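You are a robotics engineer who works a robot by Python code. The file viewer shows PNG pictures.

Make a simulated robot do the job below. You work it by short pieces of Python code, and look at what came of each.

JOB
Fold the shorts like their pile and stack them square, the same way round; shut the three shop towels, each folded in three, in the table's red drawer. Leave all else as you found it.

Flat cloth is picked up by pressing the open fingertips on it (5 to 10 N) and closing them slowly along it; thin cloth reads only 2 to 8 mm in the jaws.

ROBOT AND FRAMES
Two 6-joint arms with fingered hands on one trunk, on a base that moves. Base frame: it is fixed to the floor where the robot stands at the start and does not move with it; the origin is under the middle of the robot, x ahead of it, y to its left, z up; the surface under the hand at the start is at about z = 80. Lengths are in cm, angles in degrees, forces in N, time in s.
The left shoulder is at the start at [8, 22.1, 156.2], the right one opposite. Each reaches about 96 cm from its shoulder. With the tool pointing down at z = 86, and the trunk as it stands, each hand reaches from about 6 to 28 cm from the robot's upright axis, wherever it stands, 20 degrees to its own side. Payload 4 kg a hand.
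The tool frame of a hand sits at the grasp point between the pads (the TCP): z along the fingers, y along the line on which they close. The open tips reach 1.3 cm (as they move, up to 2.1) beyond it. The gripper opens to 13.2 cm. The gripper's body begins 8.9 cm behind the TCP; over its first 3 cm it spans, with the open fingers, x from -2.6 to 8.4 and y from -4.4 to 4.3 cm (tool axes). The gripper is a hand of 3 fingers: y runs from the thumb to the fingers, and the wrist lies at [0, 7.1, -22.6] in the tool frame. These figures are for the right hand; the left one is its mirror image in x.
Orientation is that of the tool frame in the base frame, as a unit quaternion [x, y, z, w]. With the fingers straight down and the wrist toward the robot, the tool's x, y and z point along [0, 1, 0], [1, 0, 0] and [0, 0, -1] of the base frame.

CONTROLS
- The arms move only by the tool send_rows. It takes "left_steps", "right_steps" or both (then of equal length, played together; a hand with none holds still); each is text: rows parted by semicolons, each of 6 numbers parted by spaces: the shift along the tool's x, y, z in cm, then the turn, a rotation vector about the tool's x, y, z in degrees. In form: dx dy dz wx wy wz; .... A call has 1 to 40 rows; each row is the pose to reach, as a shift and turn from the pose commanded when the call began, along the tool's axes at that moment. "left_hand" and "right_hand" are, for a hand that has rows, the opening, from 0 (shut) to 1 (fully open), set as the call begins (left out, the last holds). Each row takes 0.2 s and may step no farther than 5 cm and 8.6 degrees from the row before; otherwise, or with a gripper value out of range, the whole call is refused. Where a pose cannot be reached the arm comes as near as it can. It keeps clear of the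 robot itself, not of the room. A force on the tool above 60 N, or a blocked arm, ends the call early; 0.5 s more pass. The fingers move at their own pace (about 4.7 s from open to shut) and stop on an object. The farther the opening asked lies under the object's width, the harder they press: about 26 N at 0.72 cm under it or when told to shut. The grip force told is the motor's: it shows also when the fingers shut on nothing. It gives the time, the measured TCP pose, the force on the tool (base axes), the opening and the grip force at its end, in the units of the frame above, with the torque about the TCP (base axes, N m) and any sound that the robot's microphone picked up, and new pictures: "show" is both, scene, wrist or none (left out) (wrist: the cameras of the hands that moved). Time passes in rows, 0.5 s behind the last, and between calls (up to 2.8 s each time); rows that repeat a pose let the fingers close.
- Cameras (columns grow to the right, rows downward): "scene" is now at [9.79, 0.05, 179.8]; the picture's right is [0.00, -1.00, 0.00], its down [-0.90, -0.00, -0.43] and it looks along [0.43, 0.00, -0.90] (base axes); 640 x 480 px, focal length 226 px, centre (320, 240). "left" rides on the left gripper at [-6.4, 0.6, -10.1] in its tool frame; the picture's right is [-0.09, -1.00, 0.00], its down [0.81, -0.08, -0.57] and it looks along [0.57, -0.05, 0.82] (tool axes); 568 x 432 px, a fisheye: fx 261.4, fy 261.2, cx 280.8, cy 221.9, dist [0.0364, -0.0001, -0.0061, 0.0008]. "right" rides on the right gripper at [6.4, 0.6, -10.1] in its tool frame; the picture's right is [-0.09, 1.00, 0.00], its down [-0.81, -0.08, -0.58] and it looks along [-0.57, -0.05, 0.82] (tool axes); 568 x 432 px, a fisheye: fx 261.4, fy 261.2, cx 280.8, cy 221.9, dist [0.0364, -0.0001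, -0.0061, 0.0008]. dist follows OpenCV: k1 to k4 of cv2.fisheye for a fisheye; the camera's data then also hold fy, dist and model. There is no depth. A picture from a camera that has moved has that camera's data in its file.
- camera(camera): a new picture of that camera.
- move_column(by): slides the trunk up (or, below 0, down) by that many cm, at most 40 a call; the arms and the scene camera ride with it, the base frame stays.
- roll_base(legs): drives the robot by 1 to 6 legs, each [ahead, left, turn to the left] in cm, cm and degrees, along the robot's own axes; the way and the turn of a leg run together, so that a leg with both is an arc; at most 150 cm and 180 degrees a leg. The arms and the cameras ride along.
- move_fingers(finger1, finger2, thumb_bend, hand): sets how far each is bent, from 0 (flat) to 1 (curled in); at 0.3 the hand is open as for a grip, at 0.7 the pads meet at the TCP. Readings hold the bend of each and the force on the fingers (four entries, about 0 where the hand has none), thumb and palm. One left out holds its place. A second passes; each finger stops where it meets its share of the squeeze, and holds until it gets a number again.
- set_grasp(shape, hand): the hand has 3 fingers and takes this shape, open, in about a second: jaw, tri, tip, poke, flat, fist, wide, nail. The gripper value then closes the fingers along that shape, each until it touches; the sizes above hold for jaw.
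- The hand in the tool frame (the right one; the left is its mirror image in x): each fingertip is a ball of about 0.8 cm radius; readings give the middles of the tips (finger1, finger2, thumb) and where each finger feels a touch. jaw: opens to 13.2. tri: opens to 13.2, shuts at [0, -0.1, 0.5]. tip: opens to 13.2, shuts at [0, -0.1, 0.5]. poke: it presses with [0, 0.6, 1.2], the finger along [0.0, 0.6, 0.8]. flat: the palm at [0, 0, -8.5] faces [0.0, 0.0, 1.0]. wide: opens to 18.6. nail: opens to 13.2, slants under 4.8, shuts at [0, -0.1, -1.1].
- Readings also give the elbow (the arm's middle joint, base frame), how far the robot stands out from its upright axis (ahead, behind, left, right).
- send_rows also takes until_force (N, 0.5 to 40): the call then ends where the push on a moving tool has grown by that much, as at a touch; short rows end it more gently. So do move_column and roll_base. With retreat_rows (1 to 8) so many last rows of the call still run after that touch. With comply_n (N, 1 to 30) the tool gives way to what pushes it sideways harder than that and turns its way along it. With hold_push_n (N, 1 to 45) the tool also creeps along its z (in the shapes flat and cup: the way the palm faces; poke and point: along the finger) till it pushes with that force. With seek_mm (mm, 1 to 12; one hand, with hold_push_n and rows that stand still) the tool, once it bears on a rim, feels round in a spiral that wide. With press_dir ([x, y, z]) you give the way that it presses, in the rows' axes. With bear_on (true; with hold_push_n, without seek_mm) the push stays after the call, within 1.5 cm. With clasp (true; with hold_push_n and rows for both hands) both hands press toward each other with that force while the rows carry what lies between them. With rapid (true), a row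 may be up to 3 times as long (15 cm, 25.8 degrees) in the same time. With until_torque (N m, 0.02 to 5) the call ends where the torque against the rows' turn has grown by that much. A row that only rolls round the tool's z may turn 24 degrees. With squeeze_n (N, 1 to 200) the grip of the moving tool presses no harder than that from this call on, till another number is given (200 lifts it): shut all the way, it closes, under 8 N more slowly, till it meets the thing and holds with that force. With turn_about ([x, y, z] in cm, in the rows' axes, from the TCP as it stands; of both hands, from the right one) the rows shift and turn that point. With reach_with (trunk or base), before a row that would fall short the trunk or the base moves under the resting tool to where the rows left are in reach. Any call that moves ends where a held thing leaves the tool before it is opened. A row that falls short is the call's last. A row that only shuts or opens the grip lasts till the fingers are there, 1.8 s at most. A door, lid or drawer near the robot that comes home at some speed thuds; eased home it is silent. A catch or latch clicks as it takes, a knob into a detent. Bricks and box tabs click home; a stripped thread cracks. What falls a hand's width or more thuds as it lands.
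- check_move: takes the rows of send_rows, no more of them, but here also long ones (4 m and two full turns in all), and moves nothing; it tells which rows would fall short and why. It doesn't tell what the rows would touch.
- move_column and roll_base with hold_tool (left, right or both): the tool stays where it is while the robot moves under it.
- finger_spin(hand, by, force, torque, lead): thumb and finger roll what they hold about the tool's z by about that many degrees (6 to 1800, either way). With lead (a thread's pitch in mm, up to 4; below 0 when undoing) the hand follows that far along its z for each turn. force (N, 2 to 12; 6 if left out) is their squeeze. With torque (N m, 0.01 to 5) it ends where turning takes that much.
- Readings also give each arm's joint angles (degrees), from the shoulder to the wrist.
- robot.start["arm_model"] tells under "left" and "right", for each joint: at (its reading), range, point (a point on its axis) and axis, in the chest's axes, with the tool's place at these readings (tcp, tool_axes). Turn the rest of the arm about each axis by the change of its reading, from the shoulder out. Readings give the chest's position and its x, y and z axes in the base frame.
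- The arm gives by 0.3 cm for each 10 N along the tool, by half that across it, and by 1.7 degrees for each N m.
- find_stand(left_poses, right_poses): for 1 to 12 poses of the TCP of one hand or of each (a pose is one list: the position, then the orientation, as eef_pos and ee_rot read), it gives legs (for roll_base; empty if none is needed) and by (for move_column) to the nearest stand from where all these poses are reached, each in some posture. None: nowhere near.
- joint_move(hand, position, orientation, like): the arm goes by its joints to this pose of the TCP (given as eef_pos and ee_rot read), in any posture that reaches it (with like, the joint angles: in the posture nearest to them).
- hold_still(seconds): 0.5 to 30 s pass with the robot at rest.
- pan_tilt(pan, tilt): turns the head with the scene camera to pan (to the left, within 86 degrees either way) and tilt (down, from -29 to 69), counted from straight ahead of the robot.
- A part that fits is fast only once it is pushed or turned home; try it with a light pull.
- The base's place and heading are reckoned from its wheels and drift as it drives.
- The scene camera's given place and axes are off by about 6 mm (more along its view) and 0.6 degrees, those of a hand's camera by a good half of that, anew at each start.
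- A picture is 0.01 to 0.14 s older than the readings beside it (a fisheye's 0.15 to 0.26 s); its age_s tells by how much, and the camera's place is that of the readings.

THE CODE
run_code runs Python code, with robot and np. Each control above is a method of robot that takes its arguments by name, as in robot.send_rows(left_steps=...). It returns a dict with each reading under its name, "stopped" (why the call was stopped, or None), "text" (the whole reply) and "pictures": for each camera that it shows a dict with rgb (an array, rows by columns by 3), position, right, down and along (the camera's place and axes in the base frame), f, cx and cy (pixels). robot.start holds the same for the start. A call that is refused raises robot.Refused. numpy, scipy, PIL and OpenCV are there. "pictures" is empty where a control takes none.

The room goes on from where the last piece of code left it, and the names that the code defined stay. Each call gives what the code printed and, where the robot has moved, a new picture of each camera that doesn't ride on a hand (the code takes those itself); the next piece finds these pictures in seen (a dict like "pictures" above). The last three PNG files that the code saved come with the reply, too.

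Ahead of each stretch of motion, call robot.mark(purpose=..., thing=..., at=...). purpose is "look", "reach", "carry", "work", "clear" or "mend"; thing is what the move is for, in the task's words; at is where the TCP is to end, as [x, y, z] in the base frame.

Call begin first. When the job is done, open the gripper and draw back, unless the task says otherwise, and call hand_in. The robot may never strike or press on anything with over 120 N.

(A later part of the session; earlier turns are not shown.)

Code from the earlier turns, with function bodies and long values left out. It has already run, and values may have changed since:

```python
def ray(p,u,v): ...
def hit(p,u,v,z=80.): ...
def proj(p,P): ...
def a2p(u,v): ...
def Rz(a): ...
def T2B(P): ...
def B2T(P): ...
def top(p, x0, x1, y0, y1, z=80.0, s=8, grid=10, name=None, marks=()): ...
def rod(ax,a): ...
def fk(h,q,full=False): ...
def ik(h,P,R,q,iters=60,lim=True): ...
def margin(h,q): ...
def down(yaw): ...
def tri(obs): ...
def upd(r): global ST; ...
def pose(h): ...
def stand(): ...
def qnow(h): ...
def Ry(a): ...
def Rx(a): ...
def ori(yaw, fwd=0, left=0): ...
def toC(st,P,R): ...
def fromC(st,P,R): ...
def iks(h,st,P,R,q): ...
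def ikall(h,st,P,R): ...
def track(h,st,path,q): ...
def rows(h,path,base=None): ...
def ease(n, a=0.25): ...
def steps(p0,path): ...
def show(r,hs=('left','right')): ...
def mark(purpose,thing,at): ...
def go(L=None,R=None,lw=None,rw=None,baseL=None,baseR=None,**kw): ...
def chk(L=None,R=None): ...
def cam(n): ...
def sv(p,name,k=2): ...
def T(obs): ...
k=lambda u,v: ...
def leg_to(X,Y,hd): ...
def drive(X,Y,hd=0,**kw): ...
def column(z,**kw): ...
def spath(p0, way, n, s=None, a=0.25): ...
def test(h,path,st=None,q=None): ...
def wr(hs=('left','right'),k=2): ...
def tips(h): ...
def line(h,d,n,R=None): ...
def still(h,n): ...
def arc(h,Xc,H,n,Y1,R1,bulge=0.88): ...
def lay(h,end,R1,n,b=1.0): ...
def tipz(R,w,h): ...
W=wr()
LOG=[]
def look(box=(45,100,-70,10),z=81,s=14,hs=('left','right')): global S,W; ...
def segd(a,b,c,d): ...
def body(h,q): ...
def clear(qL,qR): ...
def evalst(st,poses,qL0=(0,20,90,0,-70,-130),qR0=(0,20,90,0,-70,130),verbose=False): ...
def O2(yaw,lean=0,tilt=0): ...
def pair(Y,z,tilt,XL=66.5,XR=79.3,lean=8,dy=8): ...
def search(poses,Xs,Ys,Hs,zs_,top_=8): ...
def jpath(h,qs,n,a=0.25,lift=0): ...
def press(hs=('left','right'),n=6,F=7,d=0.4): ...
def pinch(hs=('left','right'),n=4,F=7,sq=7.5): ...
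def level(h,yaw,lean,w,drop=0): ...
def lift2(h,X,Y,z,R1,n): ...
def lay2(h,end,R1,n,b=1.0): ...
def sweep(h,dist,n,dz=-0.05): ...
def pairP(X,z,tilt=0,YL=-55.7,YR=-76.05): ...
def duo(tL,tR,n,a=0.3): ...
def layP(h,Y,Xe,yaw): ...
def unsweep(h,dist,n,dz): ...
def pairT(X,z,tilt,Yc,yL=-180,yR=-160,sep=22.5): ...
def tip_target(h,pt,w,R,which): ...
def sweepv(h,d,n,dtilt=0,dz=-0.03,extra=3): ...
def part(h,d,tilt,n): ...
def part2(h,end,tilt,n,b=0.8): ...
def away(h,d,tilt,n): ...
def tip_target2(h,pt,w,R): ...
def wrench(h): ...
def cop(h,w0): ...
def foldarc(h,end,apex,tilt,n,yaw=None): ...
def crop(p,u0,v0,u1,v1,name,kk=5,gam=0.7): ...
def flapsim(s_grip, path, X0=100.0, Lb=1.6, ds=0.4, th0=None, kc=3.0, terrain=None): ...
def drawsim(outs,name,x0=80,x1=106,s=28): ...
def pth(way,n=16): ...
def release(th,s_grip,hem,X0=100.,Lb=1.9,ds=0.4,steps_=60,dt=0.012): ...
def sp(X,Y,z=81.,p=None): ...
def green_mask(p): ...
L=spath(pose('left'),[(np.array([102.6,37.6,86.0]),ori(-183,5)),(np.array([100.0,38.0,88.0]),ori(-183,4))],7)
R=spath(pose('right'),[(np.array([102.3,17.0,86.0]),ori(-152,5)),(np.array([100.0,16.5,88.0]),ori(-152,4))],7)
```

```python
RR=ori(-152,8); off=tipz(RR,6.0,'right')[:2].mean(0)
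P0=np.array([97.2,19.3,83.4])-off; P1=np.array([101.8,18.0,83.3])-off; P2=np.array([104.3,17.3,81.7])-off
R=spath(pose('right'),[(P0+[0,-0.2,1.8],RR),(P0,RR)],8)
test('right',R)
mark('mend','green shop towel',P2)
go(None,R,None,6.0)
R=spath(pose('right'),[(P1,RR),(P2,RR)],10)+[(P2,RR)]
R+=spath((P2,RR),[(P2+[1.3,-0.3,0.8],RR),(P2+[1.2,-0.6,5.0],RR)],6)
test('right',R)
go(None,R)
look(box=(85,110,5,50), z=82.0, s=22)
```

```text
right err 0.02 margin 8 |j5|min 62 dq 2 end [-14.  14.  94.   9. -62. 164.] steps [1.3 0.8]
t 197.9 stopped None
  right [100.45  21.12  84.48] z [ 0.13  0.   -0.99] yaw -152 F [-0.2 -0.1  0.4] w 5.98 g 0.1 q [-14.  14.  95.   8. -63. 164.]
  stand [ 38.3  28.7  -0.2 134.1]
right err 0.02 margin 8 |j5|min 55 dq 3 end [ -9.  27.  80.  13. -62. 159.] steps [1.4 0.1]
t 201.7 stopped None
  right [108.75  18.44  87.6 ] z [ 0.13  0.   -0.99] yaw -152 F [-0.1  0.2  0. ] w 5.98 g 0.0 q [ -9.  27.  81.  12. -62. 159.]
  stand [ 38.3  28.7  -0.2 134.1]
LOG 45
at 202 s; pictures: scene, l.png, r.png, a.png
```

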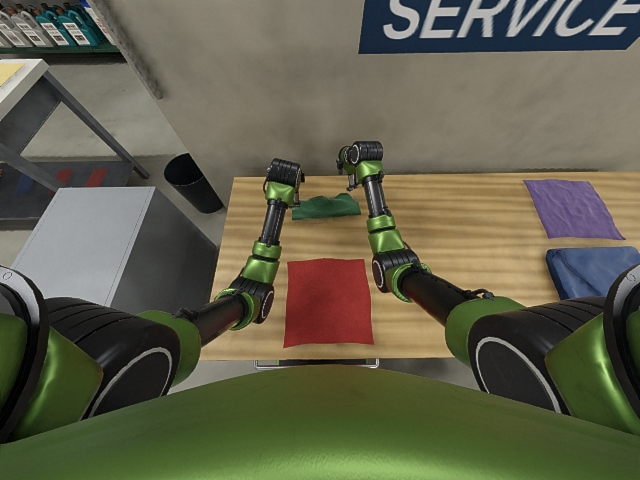

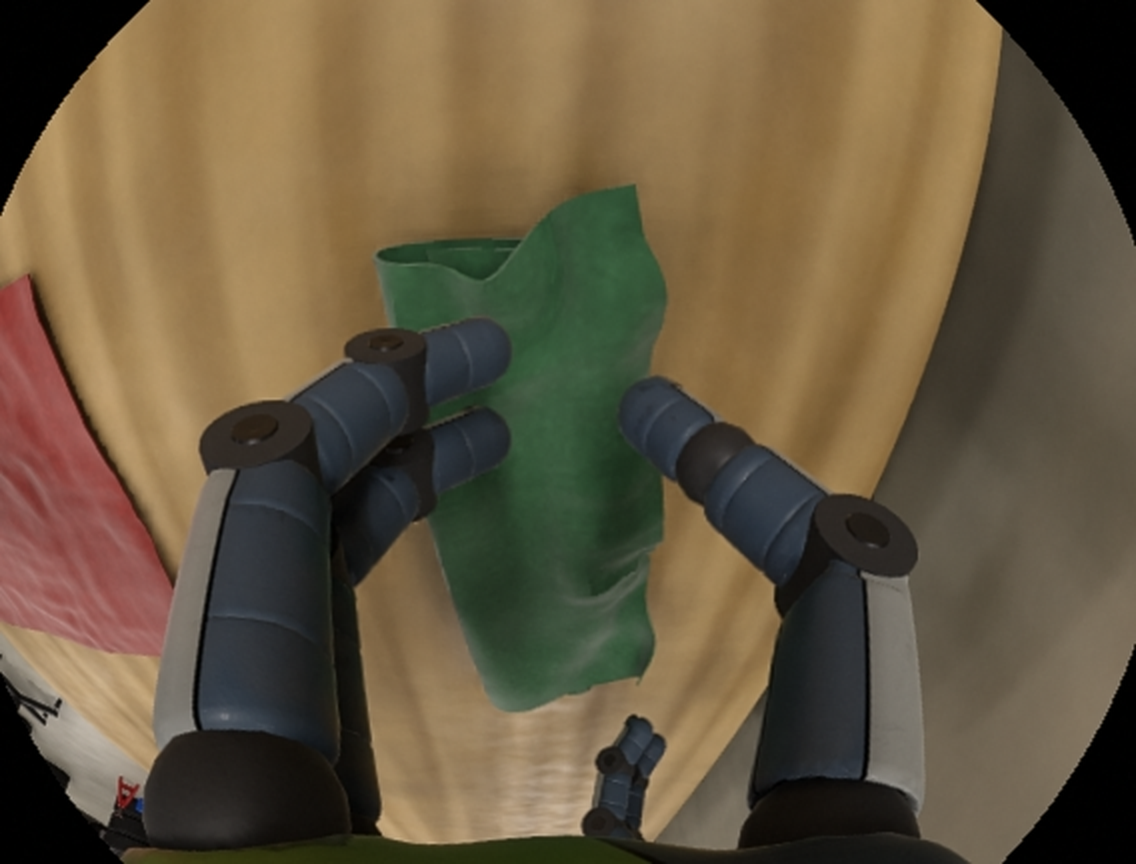

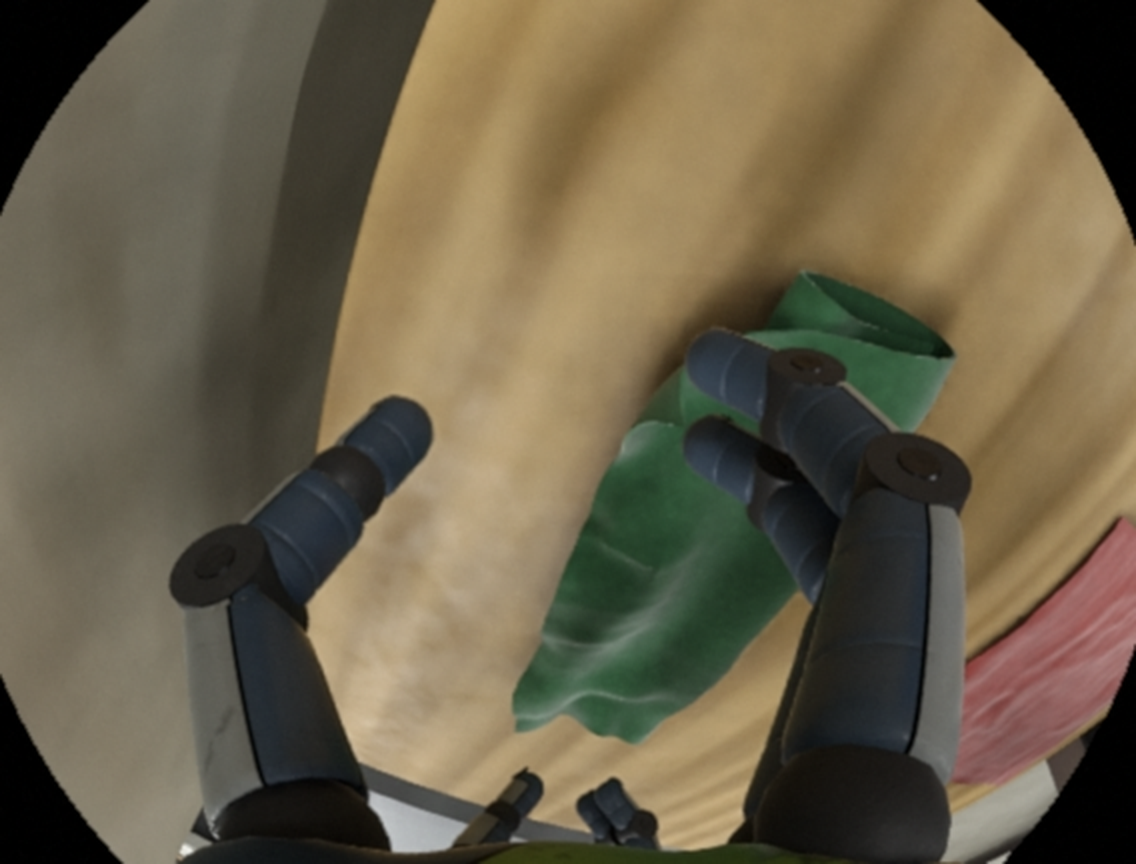

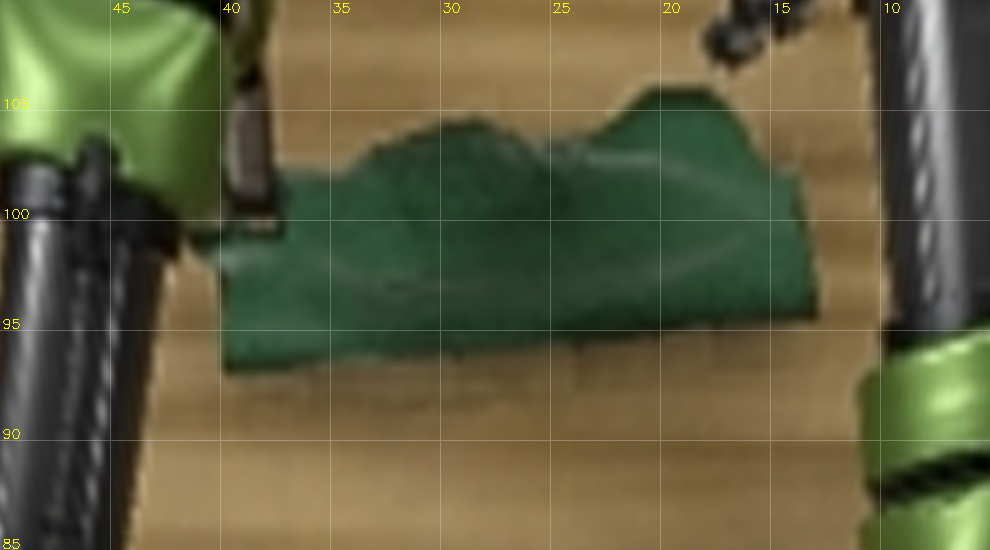

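```python
crop(W['left'],350,160,700,740,'l.png',4,gam=0.6)
crop(W['right'],490,240,990,770,'r.png',4,gam=0.6)
print('Lcorner',T([(W['left'],*k(636,184)),(W['right'],*k(517,732))]))
print('L nf',T([(W['left'],*k(376,257)),(W['right'],*k(637,743))]))
for n,uv in dict(nf=(376,257),fe=(427,250),corner=(636,184),h=(665,295),h2=(663,520),rc=(641,684),rnf=(505,708)).items(): print(n,[B2T(hit(W['left'],*k(*uv),z)).round(1) for z in (80.6,81.4,82.4,83.4)])
for n,uv in dict(ff=(804,272),nf=(955,355),fe=(938,348),se=(800,332),h=(625,440),h2=(560,590)).items(): print(n,[B2T(hit(W['right'],*k(*uv),z)).round(1) for z in (80.6,81.4,82.4,83.4)])
```

```text
Lcorner (array([102.2,  42.8,  82.9]), np.float64(1.1))
L nf (array([94.8, 40.6, 82.5]), np.float64(1.8))
nf [array([94.1, 40. , 80.6]), array([94.4, 40.2, 81.4]), array([94.6, 40.5, 82.4]), array([94.9, 40.7, 83.4])]
fe [array([95.9, 40.2, 80.6]), array([96.1, 40.4, 81.4]), array([96.2, 40.6, 82.4]), array([96.4, 40.9, 83.4])]
corner [array([102.8,  42.5,  80.6]), array([102.6,  42.6,  81.4]), array([102.4,  42.7,  82.4]), array([102.2,  42.8,  83.4])]
h [array([104.2,  38.7,  80.6]), array([104. ,  39. ,  81.4]), array([103.7,  39.3,  82.4]), array([103.4,  39.6,  83.4])]
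h2 [array([105.8,  27.8,  80.6]), array([105.5,  28.6,  81.4]), array([105.1,  29.5,  82.4]), array([104.7,  30.5,  83.4])]
rc [array([107.1,  12. ,  80.6]), array([106.7,  13.5,  81.4]), array([106.2,  15.4,  82.4]), array([105.8,  17.2,  83.4])]
rnf [array([97.7,  9.3, 80.6]), array([97.7, 10.9, 81.4]), array([97.8, 12.9, 82.4]), array([97.9, 14.9, 83.4])]
ff [array([103. ,  13.4,  80.6]), array([103.3,  13.4,  81.4]), array([103.7,  13.3,  82.4]), array([104.1,  13.3,  83.4])]
nf [array([95.7, 12.8, 80.6]), array([96.4, 12.8, 81.4]), array([97.2, 12.8, 82.4]), array([98. , 12.8, 83.4])]
fe [array([96.6, 13. , 80.6]), array([97.2, 13. , 81.4]), array([98. , 12.9, 82.4]), array([98.8, 12.9, 83.4])]
se [array([101.9,  15.3,  80.6]), array([102.3,  15.2,  81.4]), array([102.7,  15. ,  82.4]), array([103.2,  14.8,  83.4])]
h [array([105.5,  22.1,  80.6]), array([105.7,  21.7,  81.4]), array([105.9,  21.1,  82.4]), array([106.2,  20.6,  83.4])]
h2 [array([104.4,  31.3,  80.6]), array([104.6,  30.4,  81.4]), array([104.9,  29.3,  82.4]), array([105.3,  28.3,  83.4])]
at 202 s; pictures: l.png, r.png
```

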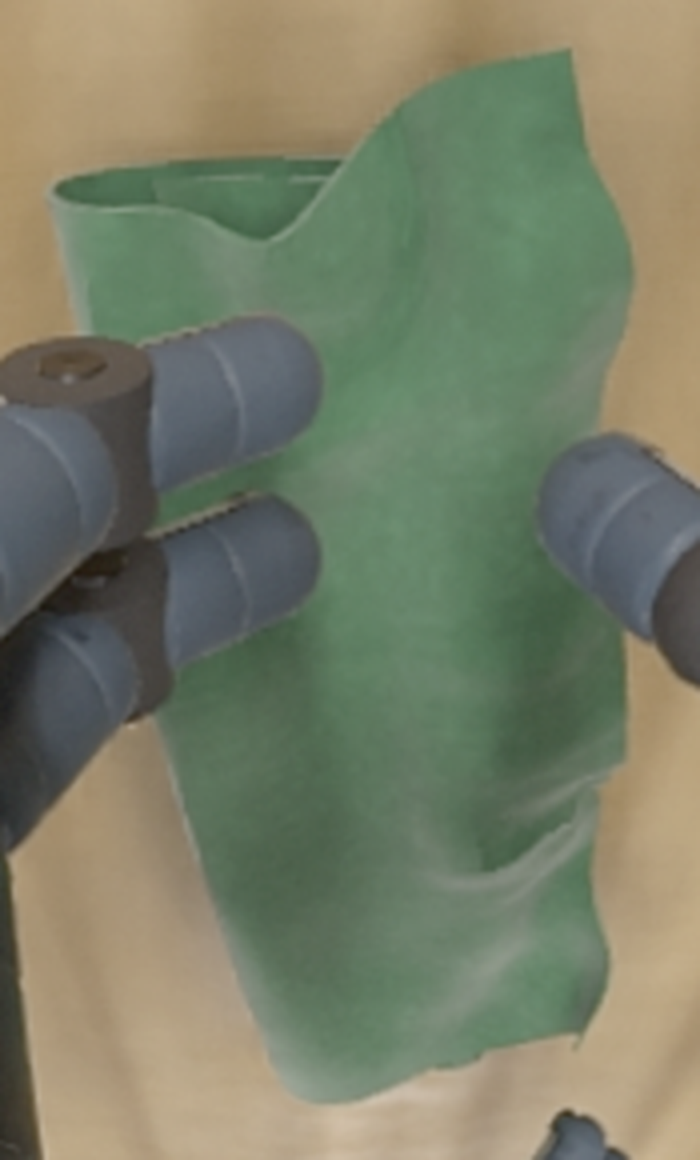

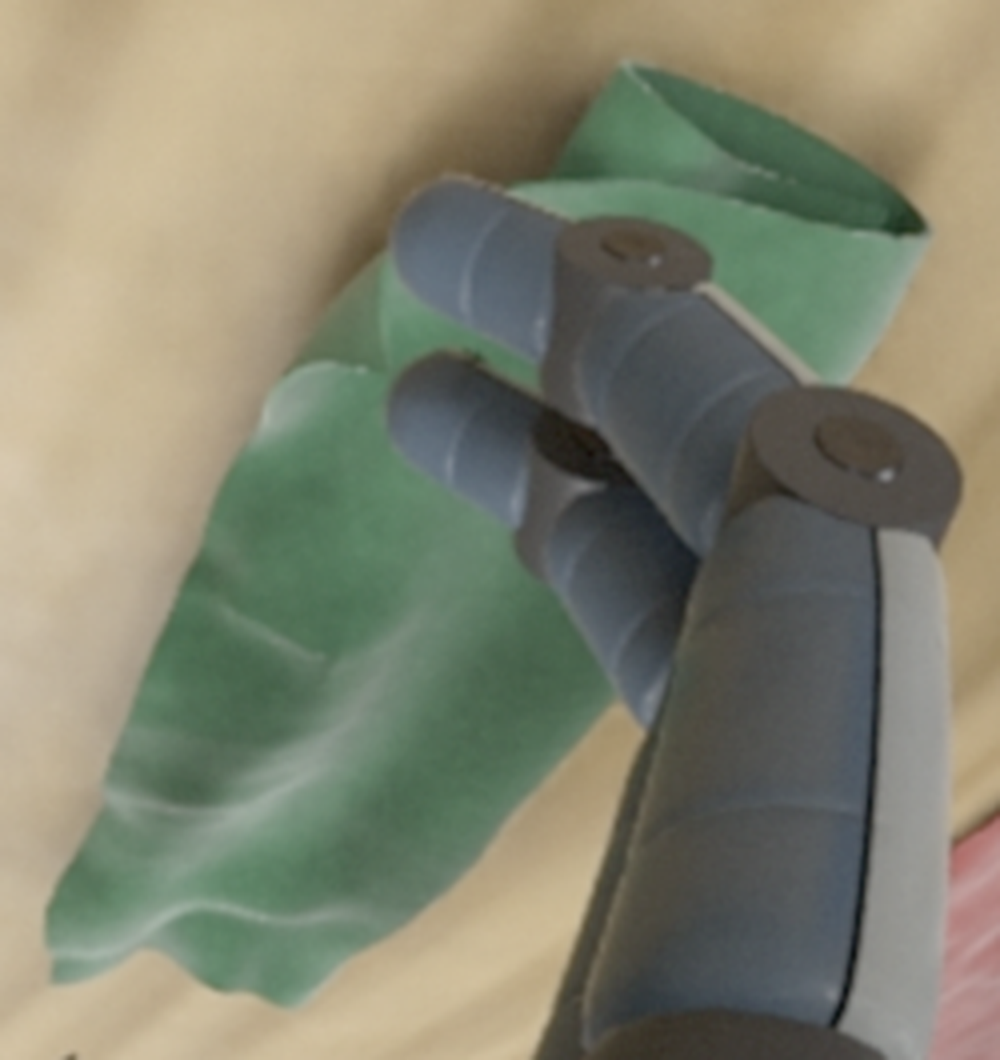

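```python
RL=ori(-183,11); RR=ori(-152,11)
PL=np.array([100.2,35.0,82.8]); PR=np.array([101.6,20.5,82.8])
# keep the wrists apart: lean the hands slightly outward
L=spath(pose('left'),[(PL+[0.3,0.8,2.5],RL),(PL,RL)],9)
R=spath(pose('right'),[(PR+[1.2,-0.3,2.6],RR),(PR,RR)],9)
L+=spath((PL,RL),[(PL+[-2.0,0,0],RL)],6); R+=spath((PR,RR),[(PR+[-3.2,0,0],RR)],6)
L+=spath(L[-1],[(L[-1][0]+[-0.3,0.3,2.5],RL),(L[-1][0]+[-4,3,7],ori(-183,6))],7); R+=spath(R[-1],[(R[-1][0]+[-0.3,-0.3,2.5],RR),(R[-1][0]+[-4,-3.5,7],ori(-152,6))],7)
qL=test('left',L[:12]); qR=test('right',R[:12]); print('clear',clear(qL,qR)); test('left',L); test('right',R); chk(L,R)
```

```text
left err 0.02 margin 4 |j5|min 57 dq 3 end [ -20.   11.   95.  -16.  -57. -160.] steps [1.1 1.6]
right err 0.02 margin 10 |j5|min 56 dq 3 end [-14.  11.  95.   9. -57. 162.] steps [1.5 0.7]
clear 4.640297830157449
left err 0.02 margin 4 |j5|min 57 dq 4 end [ -18.    8.  112.  -11.  -76. -167.] steps [1.7 1.6]
right err 0.02 margin 8 |j5|min 56 dq 4 end [-10.   8. 112.  11. -76. 163.] steps [1.8 1.3]
every row is in reach
at 202 s; pictures: scene
```

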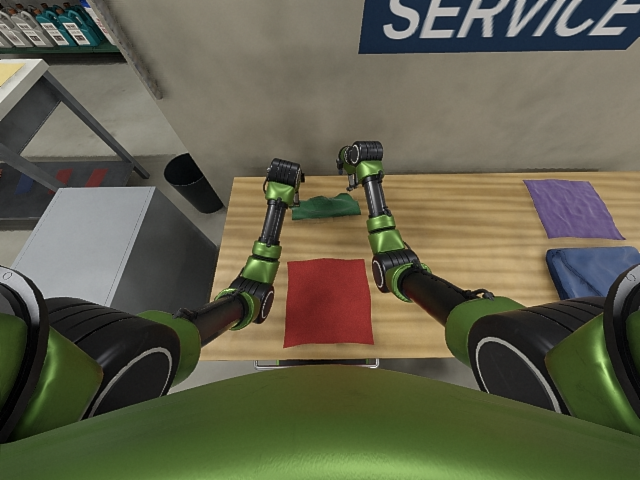

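```python
PL=np.array([100.2,36.0,82.8]); PR=np.array([101.6,20.0,82.8])
L=spath(pose('left'),[(PL+[0.3,0.6,2.5],RL),(PL,RL)],9)
R=spath(pose('right'),[(PR+[1.2,-0.3,2.6],RR),(PR,RR)],9)
L+=spath((PL,RL),[(PL+[-2.0,0,0],RL)],6); R+=spath((PR,RR),[(PR+[-3.2,0,0],RR)],6)
L+=spath(L[-1],[(L[-1][0]+[-0.3,0.3,2.5],RL),(L[-1][0]+[-4,3,7],ori(-183,6))],7); R+=spath(R[-1],[(R[-1][0]+[-0.3,-0.3,2.5],RR),(R[-1][0]+[-4,-3.5,7],ori(-152,6))],7)
mark('work','green shop towel',PR+[-3.2,0,0])
go(L,R,2.4,2.6)
look(box=(85,110,5,50), z=82.0, s=22)
```

```text
t 206.6 stopped None
  left [94.12 39.06 89.79] z [ 0.11 -0.   -0.99] yaw 177 F [ 0.6 -0.4 -0.6] w 2.37 g 0.0 q [ -16.    8.  113.  -10.  -76. -168.]
  right [94.37 16.59 89.77] z [ 0.11  0.   -0.99] yaw -152 F [ 0.3  0.1 -0.2] w 2.64 g 0.1 q [-10.   8. 113.  12. -76. 162.]
  stand [ 38.2  28.7  -0.2 134.1]
LOG 46
at 207 s; pictures: scene, l.png, r.png, a.png
```

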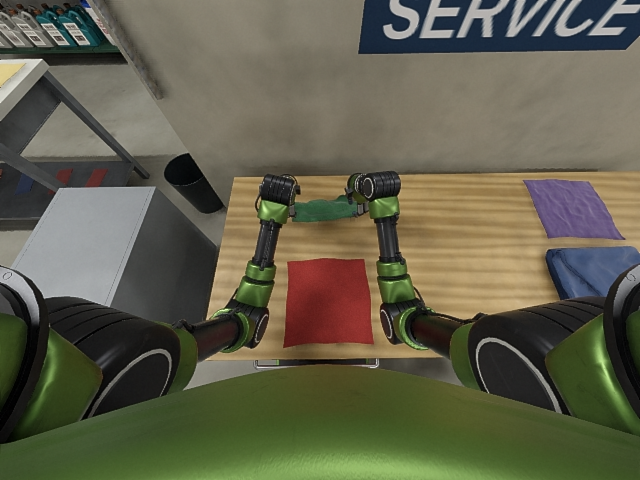

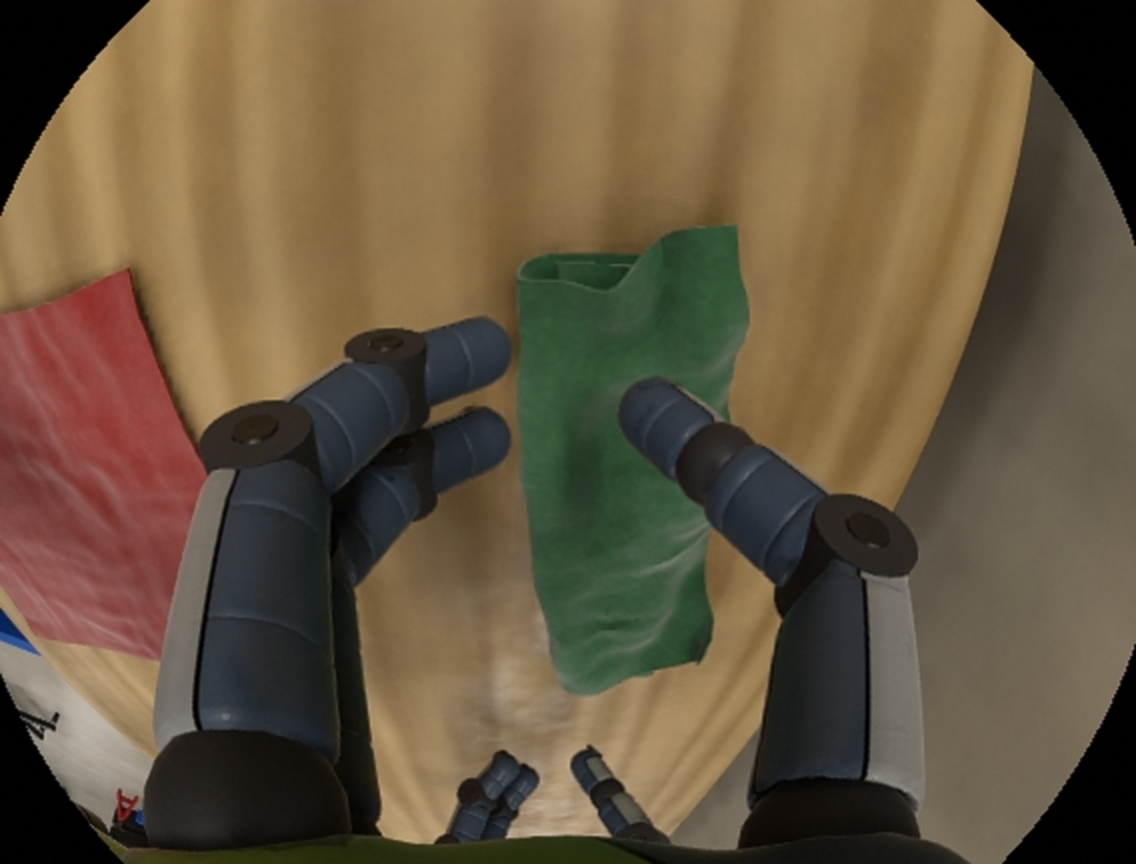

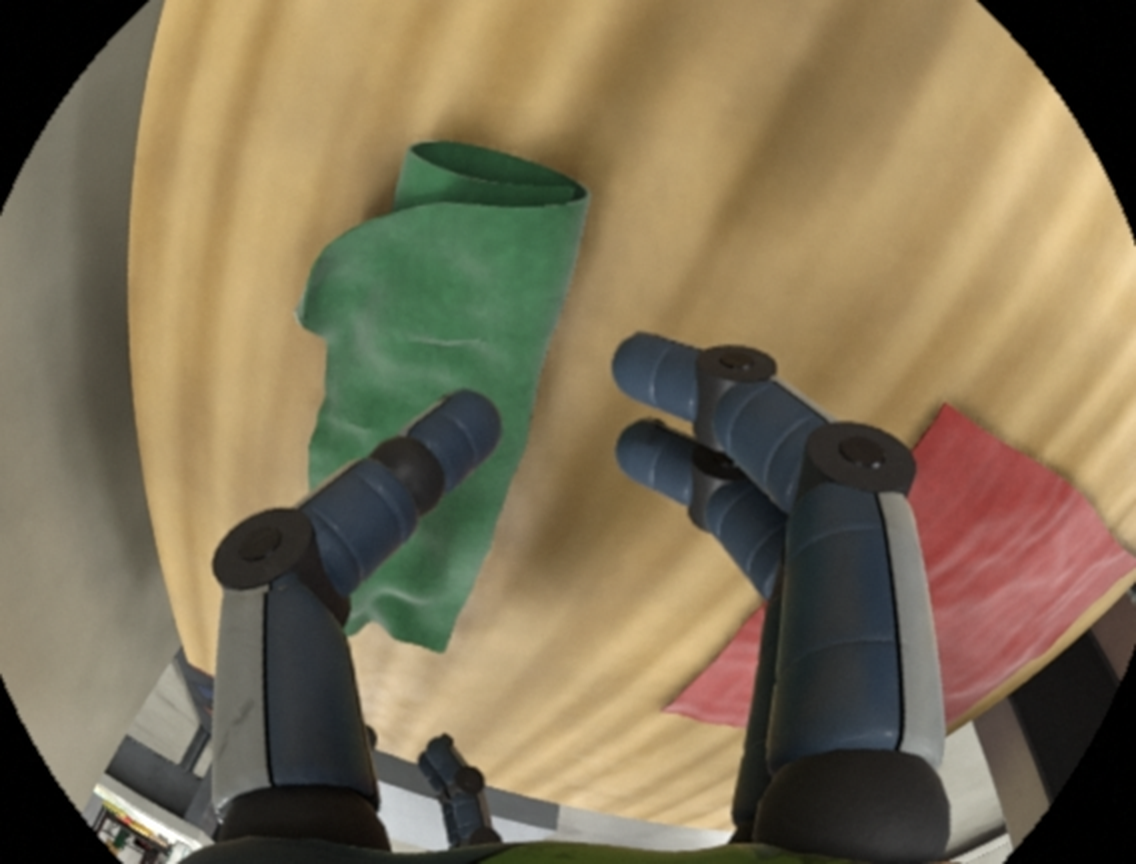

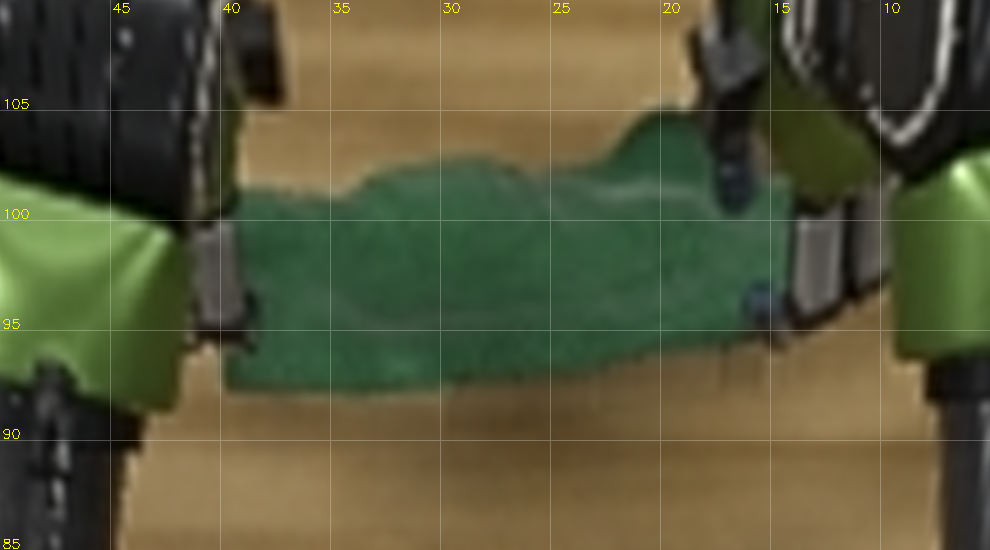

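```python
print(pose('left')[0],pose('right')[0],stand())
R36=LOG[36][1]['right']; L36=LOG[36][1]['left']
print('red far R',B2T(hit(R36,*k(764,314),80.3)).round(1),'near R',B2T(hit(R36,*k(1090,531),80.3)).round(1),'far L',B2T(hit(L36,*k(315,225),80.3)).round(1))
Yc=27.3
for bx,by,cz in ((6.5,28,134),(9,28,134),(9,27,134),(12,27,134),(9,26,134),(9,27,130),(9,27,138)):
    st=np.array([bx,by,0,cz])
    poses=[pairT(76,81.5,0,Yc,-180,-153),pairT(70,85,25,Yc,-180,-153),pairT(61,83.5,42,Yc,-180,-153),pairT(55,84.5,10,Yc,-180,-153),pairT(51.5,81.5,0,Yc,-180,-153),pairT(58,86,-25,Yc,-180,-153),pairT(63.5,84,-42,Yc,-180,-153),pairT(68,84,5,Yc,-180,-153)]
    print(st,evalst(st,poses,qnow('left'),qnow('right')))
evalst(np.array([9,27,0,134]),poses,qnow('left'),qnow('right'),verbose=True)
```

```text
[94.12442632 39.06125536 89.79      ] [94.36576547 16.58922262 89.77      ] [ 38.23595916  28.67654838  -0.16283236 134.07      ]
red far R [77.8 13.1 80.3] near R [48.6 13.1 80.3] far L [77.1 41.3 80.3]
[  6.5  28.    0.  134. ] (np.float64(2.678371148828063), np.float64(11.906629421460458))
[  9  28   0 134] (np.float64(1.8635716793066592), np.float64(11.918886624913814))
[  9  27   0 134] (np.float64(0.7813229924485938), np.float64(11.911365145013097))
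[ 12  27   0 134] (-1, -1)
[  9  26   0 134] (-1, -1)
[  9  27   0 130] (-1, -1)
[  9  27   0 138] (np.float64(0.3916801248759967), np.float64(11.902214906895331))
[ -11.   24.   76.   -8.  -61. -167.] [ -9.  25.  75.  13. -62. 159.] m 5 c 11.9
[ -16.    2.  104.  -21.  -44. -158.] [-12.   2. 105.   9. -44. 158.] m 14 c 12.1
[ -24.  -18.  112.  -64.  -26. -115.] [-18. -19. 113.  -3. -15. 165.] m 7 c 13.4
[ -21.  -12.  123.  -18.  -64. -158.] [-16. -12. 123.   6. -63. 167.] m 5 c 12.1
[ -21.  -12.  121.  -14.  -71. -159.] [-16. -12. 121.   8. -70. 169.] m 3 c 12.0
[ -13.   14.  100.   -3. -100. -168.] [-10.  14. 100.  15. -99. 171.] m 1 c 11.9
[ -11.   32.   66.    0. -100. -169.] [  -8.   32.   65.   18. -100.  170.] m 2 c 11.9
[ -14.   10.  100.  -11.  -66. -166.] [-10.  10. 100.  11. -67. 162.] m 6 c 11.9
at 207 s; pictures: none, as the robot has not moved
```

```python
mark('reach','red shop towel',[61.5,16.6,89.8])
drive(5.5,28.6,0)
look(box=(42,110,0,55), z=80.4, s=12)
```

```text
leg [-32.74, -0.12, 0.16]
t 209.5 stopped None
  left [61.41 39.47 89.72] z [ 0.11  0.   -0.99] yaw 177 F [ 0.4 -0.  -0.5] w 2.37 g 0.1 q [ -16.    8.  113.  -10.  -75. -168.]
  right [61.72 16.97 89.72] z [ 0.11  0.   -0.99] yaw -152 F [-0.3  0.4  0.2] w 2.64 g 0.0 q [-10.   8. 113.  12. -76. 162.]
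  stand [5.500e+00 2.880e+01 1.000e-01 1.341e+02]
LOG 47
at 210 s; pictures: scene, l.png, r.png, a.png
```

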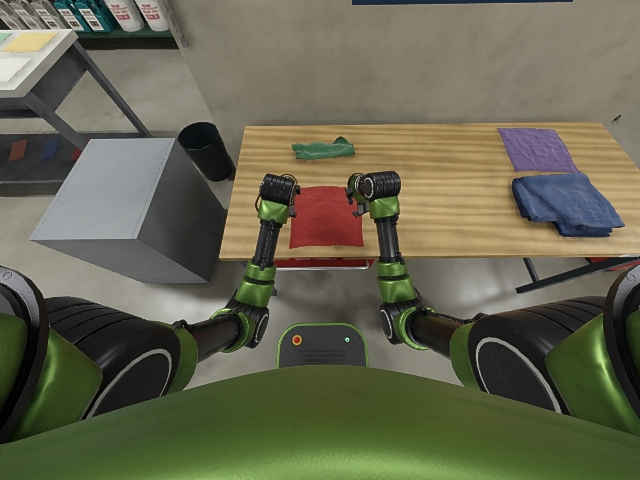

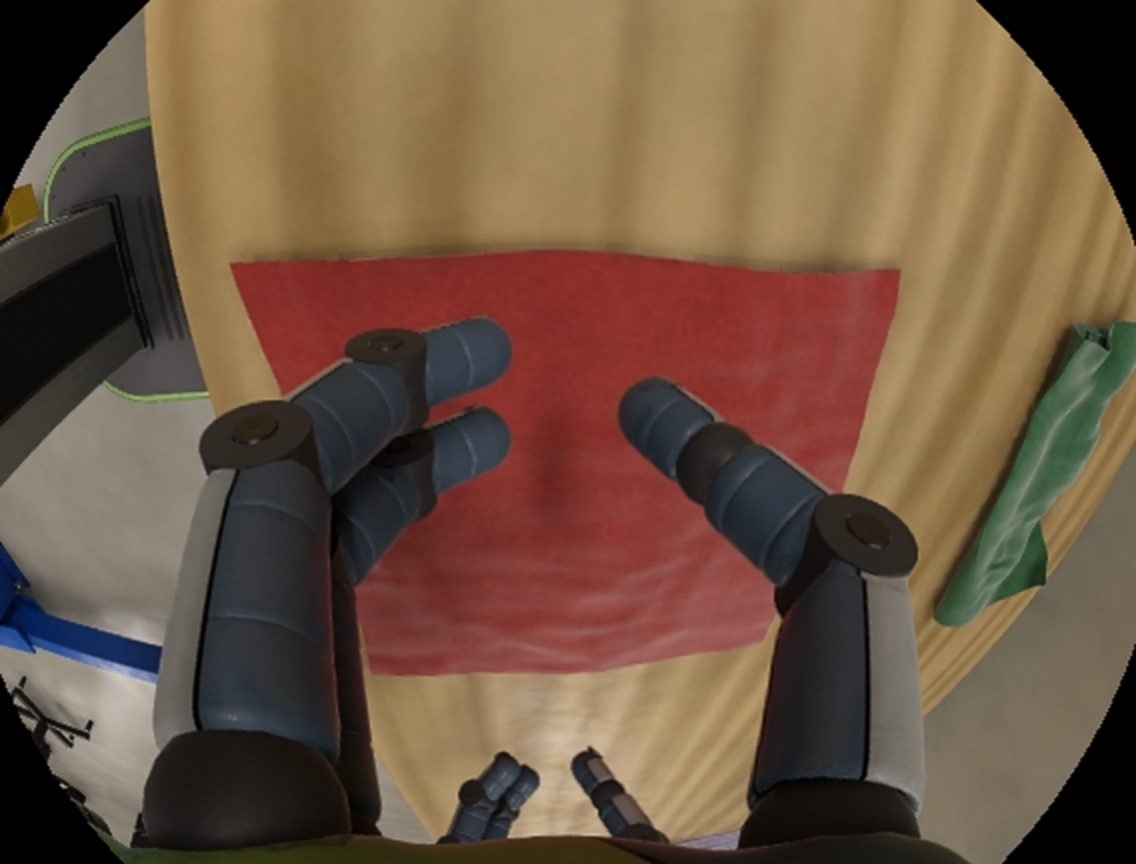

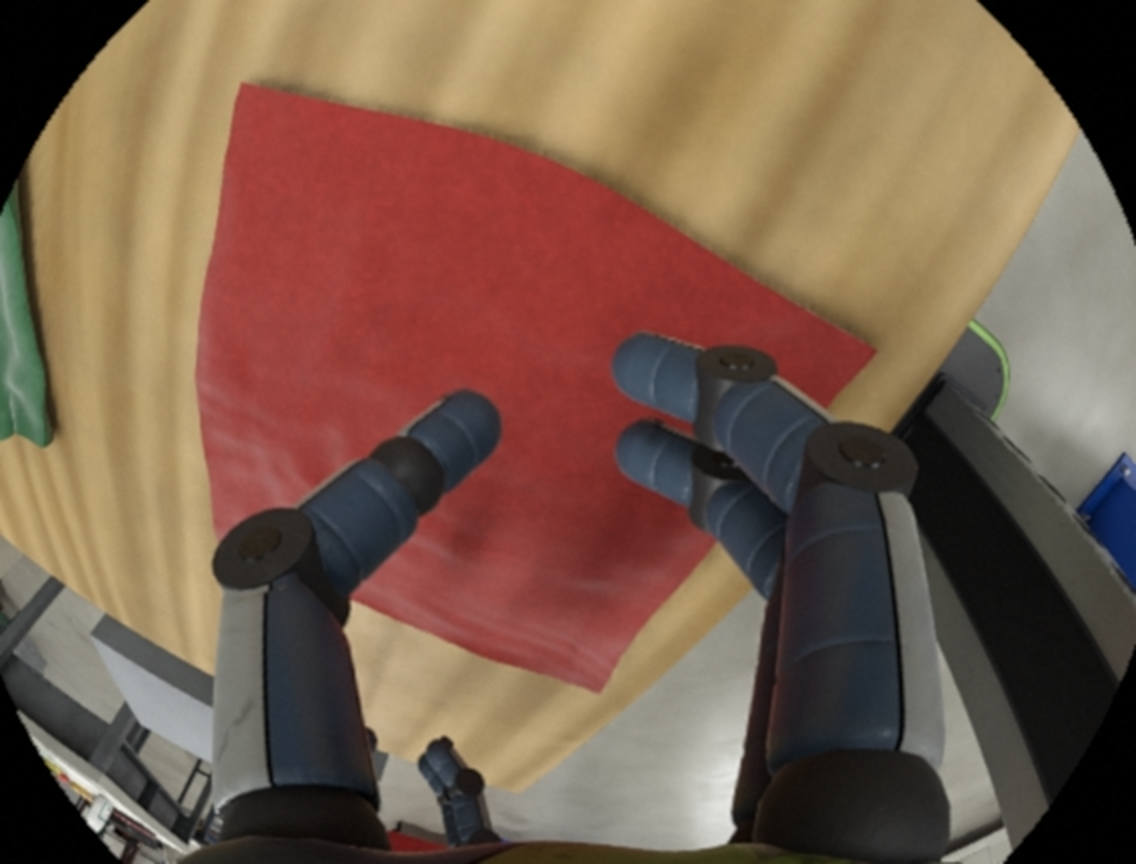

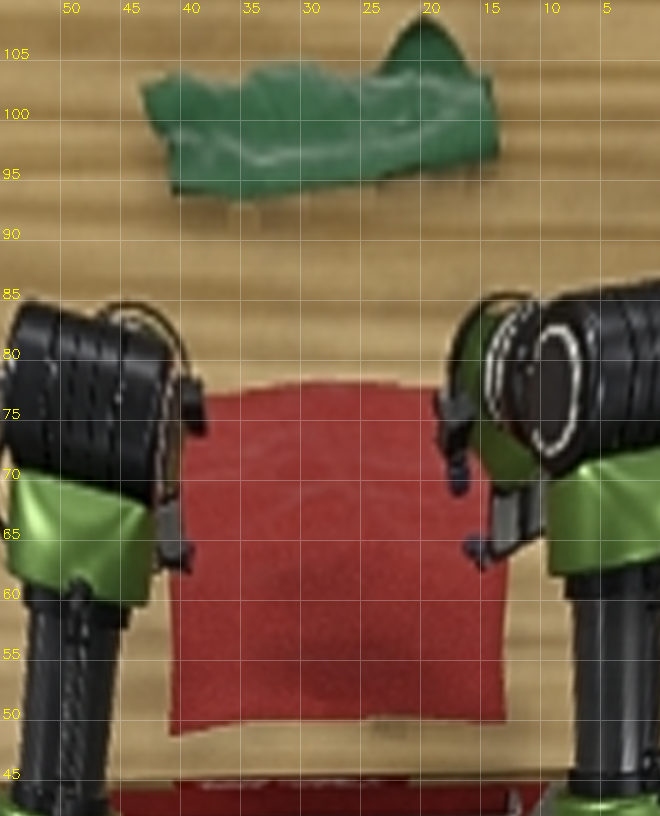

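```python
for n,uv in dict(nL=(231,263),fL=(900,269),fL2=(885,330),nR=(371,673),midL=(560,250)).items(): print(n,B2T(hit(W['left'],*k(*uv),80.35)).round(1))
for n,uv in dict(fR=(241,83),fR2=(228,160),fmid=(196,370),nR=(877,350),nL=(601,692),midR=(560,160)).items(): print(n,B2T(hit(W['right'],*k(*uv),80.35)).round(1))
print(T([(W['left'],*k(231,263)),(W['right'],*k(601,692))]),T([(W['left'],*k(371,673)),(W['right'],*k(877,350))]))
print('green dog-ear',B2T(hit(W['left'],*k(1046,584),83)).round(1), T([(W['left'],*k(1046,570)),sp(108.4,20,80.4)]))
top(W['left'],44,84,8,46,z=80.35,s=20,grid=2,name='l.png');top(W['right'],44,84,8,46,z=80.35,s=20,grid=2,name='r.png');
```

```text
nL [49.2 41.3 80.4]
fL [78.  41.7 80.4]
fL2 [78.2 38.6 80.4]
nR [49.9 12.6 80.4]
midL [62.2 41.1 80.4]
fR [78.6 13.4 80.4]
fR2 [78.4 16.8 80.4]
fmid [79.2 28.1 80.4]
nR [49.9 13.2 80.4]
nL [49.3 41.5 80.4]
midR [64.8 12.5 80.4]
(array([49.3, 41.3, 80.5]), np.float64(0.2)) (array([50.1, 13.1, 80.6]), np.float64(0.4))
green dog-ear [111.5  15.8  83. ] (array([104.2,  20.6,  84.3]), np.float64(2.0))
at 210 s; pictures: l.png, r.png
```

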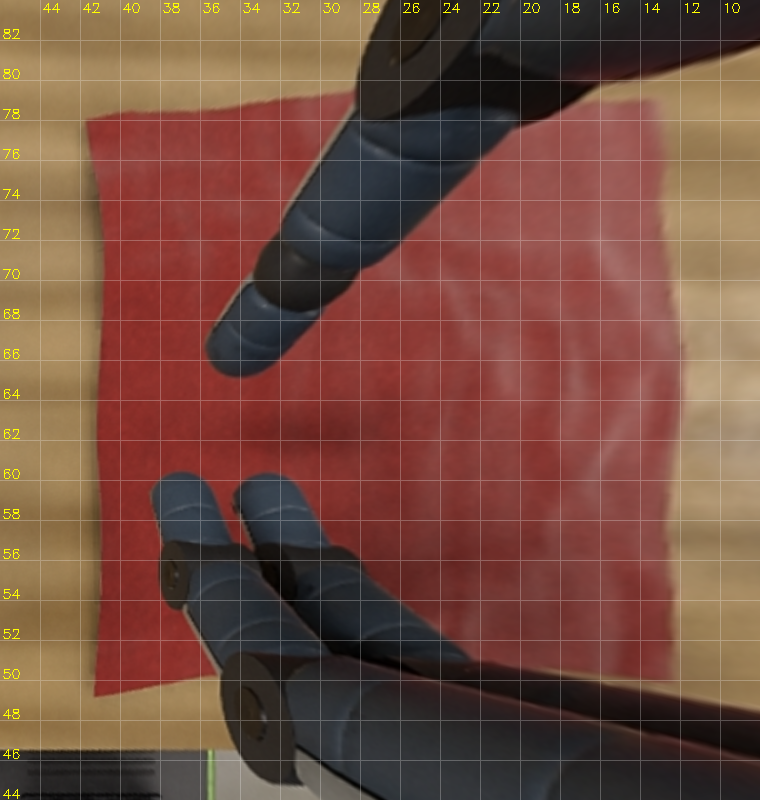

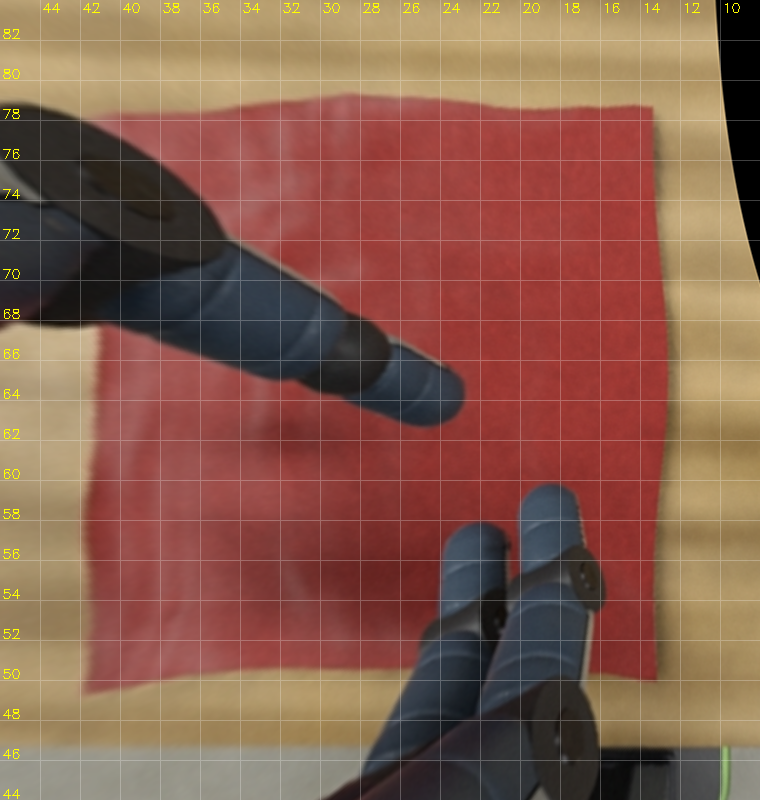

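```python
YAW={'left':-180,'right':-152}
RL=ori(-180,-1.0); RR=ori(-152,-0.6)
PL=tip_target('left',(77.7,38.5),2.6,RL,'thumb'); PR=tip_target('right',(77.9,17.6),2.6,RR,'thumb'); PL[2]=PR[2]=82.2
L=spath(pose('left'),[(PL+[-3,0,3.5],RL),(PL,RL)],10); R=spath(pose('right'),[(PR+[-3,0,3.5],RR),(PR,RR)],10)
test('left',L); test('right',R); print(PL,PR)
mark('reach','red shop towel',[PR[0],PR[1],81.5])
go(L,R,2.6,2.6)
w0={h:wrench(h) for h in ('left','right')}
press(n=6,F=7,d=0.55)
for h in ('left','right'): cop(h,w0[h])
print(tips('left'),tips('right'))
look(box=(42,85,5,50), z=80.4, s=14)
```

```text
left err 0.01 margin 4 |j5|min 60 dq 7 end [ -13.   31.   67.   -9.  -60. -166.] steps [2.3 1.3]
right err 0.01 margin 10 |j5|min 61 dq 7 end [ -6.  31.  66.  16. -61. 156.] steps [2.2 1.2]
[75.55765747 38.5        82.2       ] [76.00616491 16.59063614 82.2       ]
t 212.0 stopped None
  left [75.56 38.48 82.26] z [-0.02 -0.   -1.  ] yaw 180 F [-0.4 -0.4  0.1] w 2.5 g 0.1 q [ -13.   31.   68.   -9.  -60. -166.]
  right [75.99 16.56 82.24] z [-0.01  0.   -1.  ] yaw -152 F [-0.1  0.1 -0.5] w 2.64 g 0.1 q [ -6.  30.  68.  16. -62. 156.]
  stand [5.600e+00 2.880e+01 1.000e-01 1.341e+02]
t 213.3 stopped None
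  left [75.55 38.47 81.45] z [-0.02 -0.   -1.  ] yaw 180 F [-1.  -0.7  7. ] w 2.69 g 0.0 q [ -13.   31.   66.   -9.  -59. -166.]
  right [76.03 16.56 81.49] z [-0.  0. -1.] yaw -152 F [-0.8  0.1  7.7] w 2.64 g 0.1 q [ -6.  31.  66.  16. -60. 155.]
  stand [5.400e+00 2.880e+01 1.000e-01 1.341e+02]
left F [-0.6 -0.3  6.9] cop toward fingers (cm): 1.62
right F [-0.7  0.1  8.2] cop toward fingers (cm): -0.01
[[73.45 39.71 81.08]
 [73.46 37.25 81.  ]
 [77.75 38.46 81.1 ]] [[74.73 14.49 80.97]
 [73.63 16.62 80.99]
 [77.97 17.63 81.14]]
LOG 48
at 213 s; pictures: scene, l.png, r.png, a.png
```

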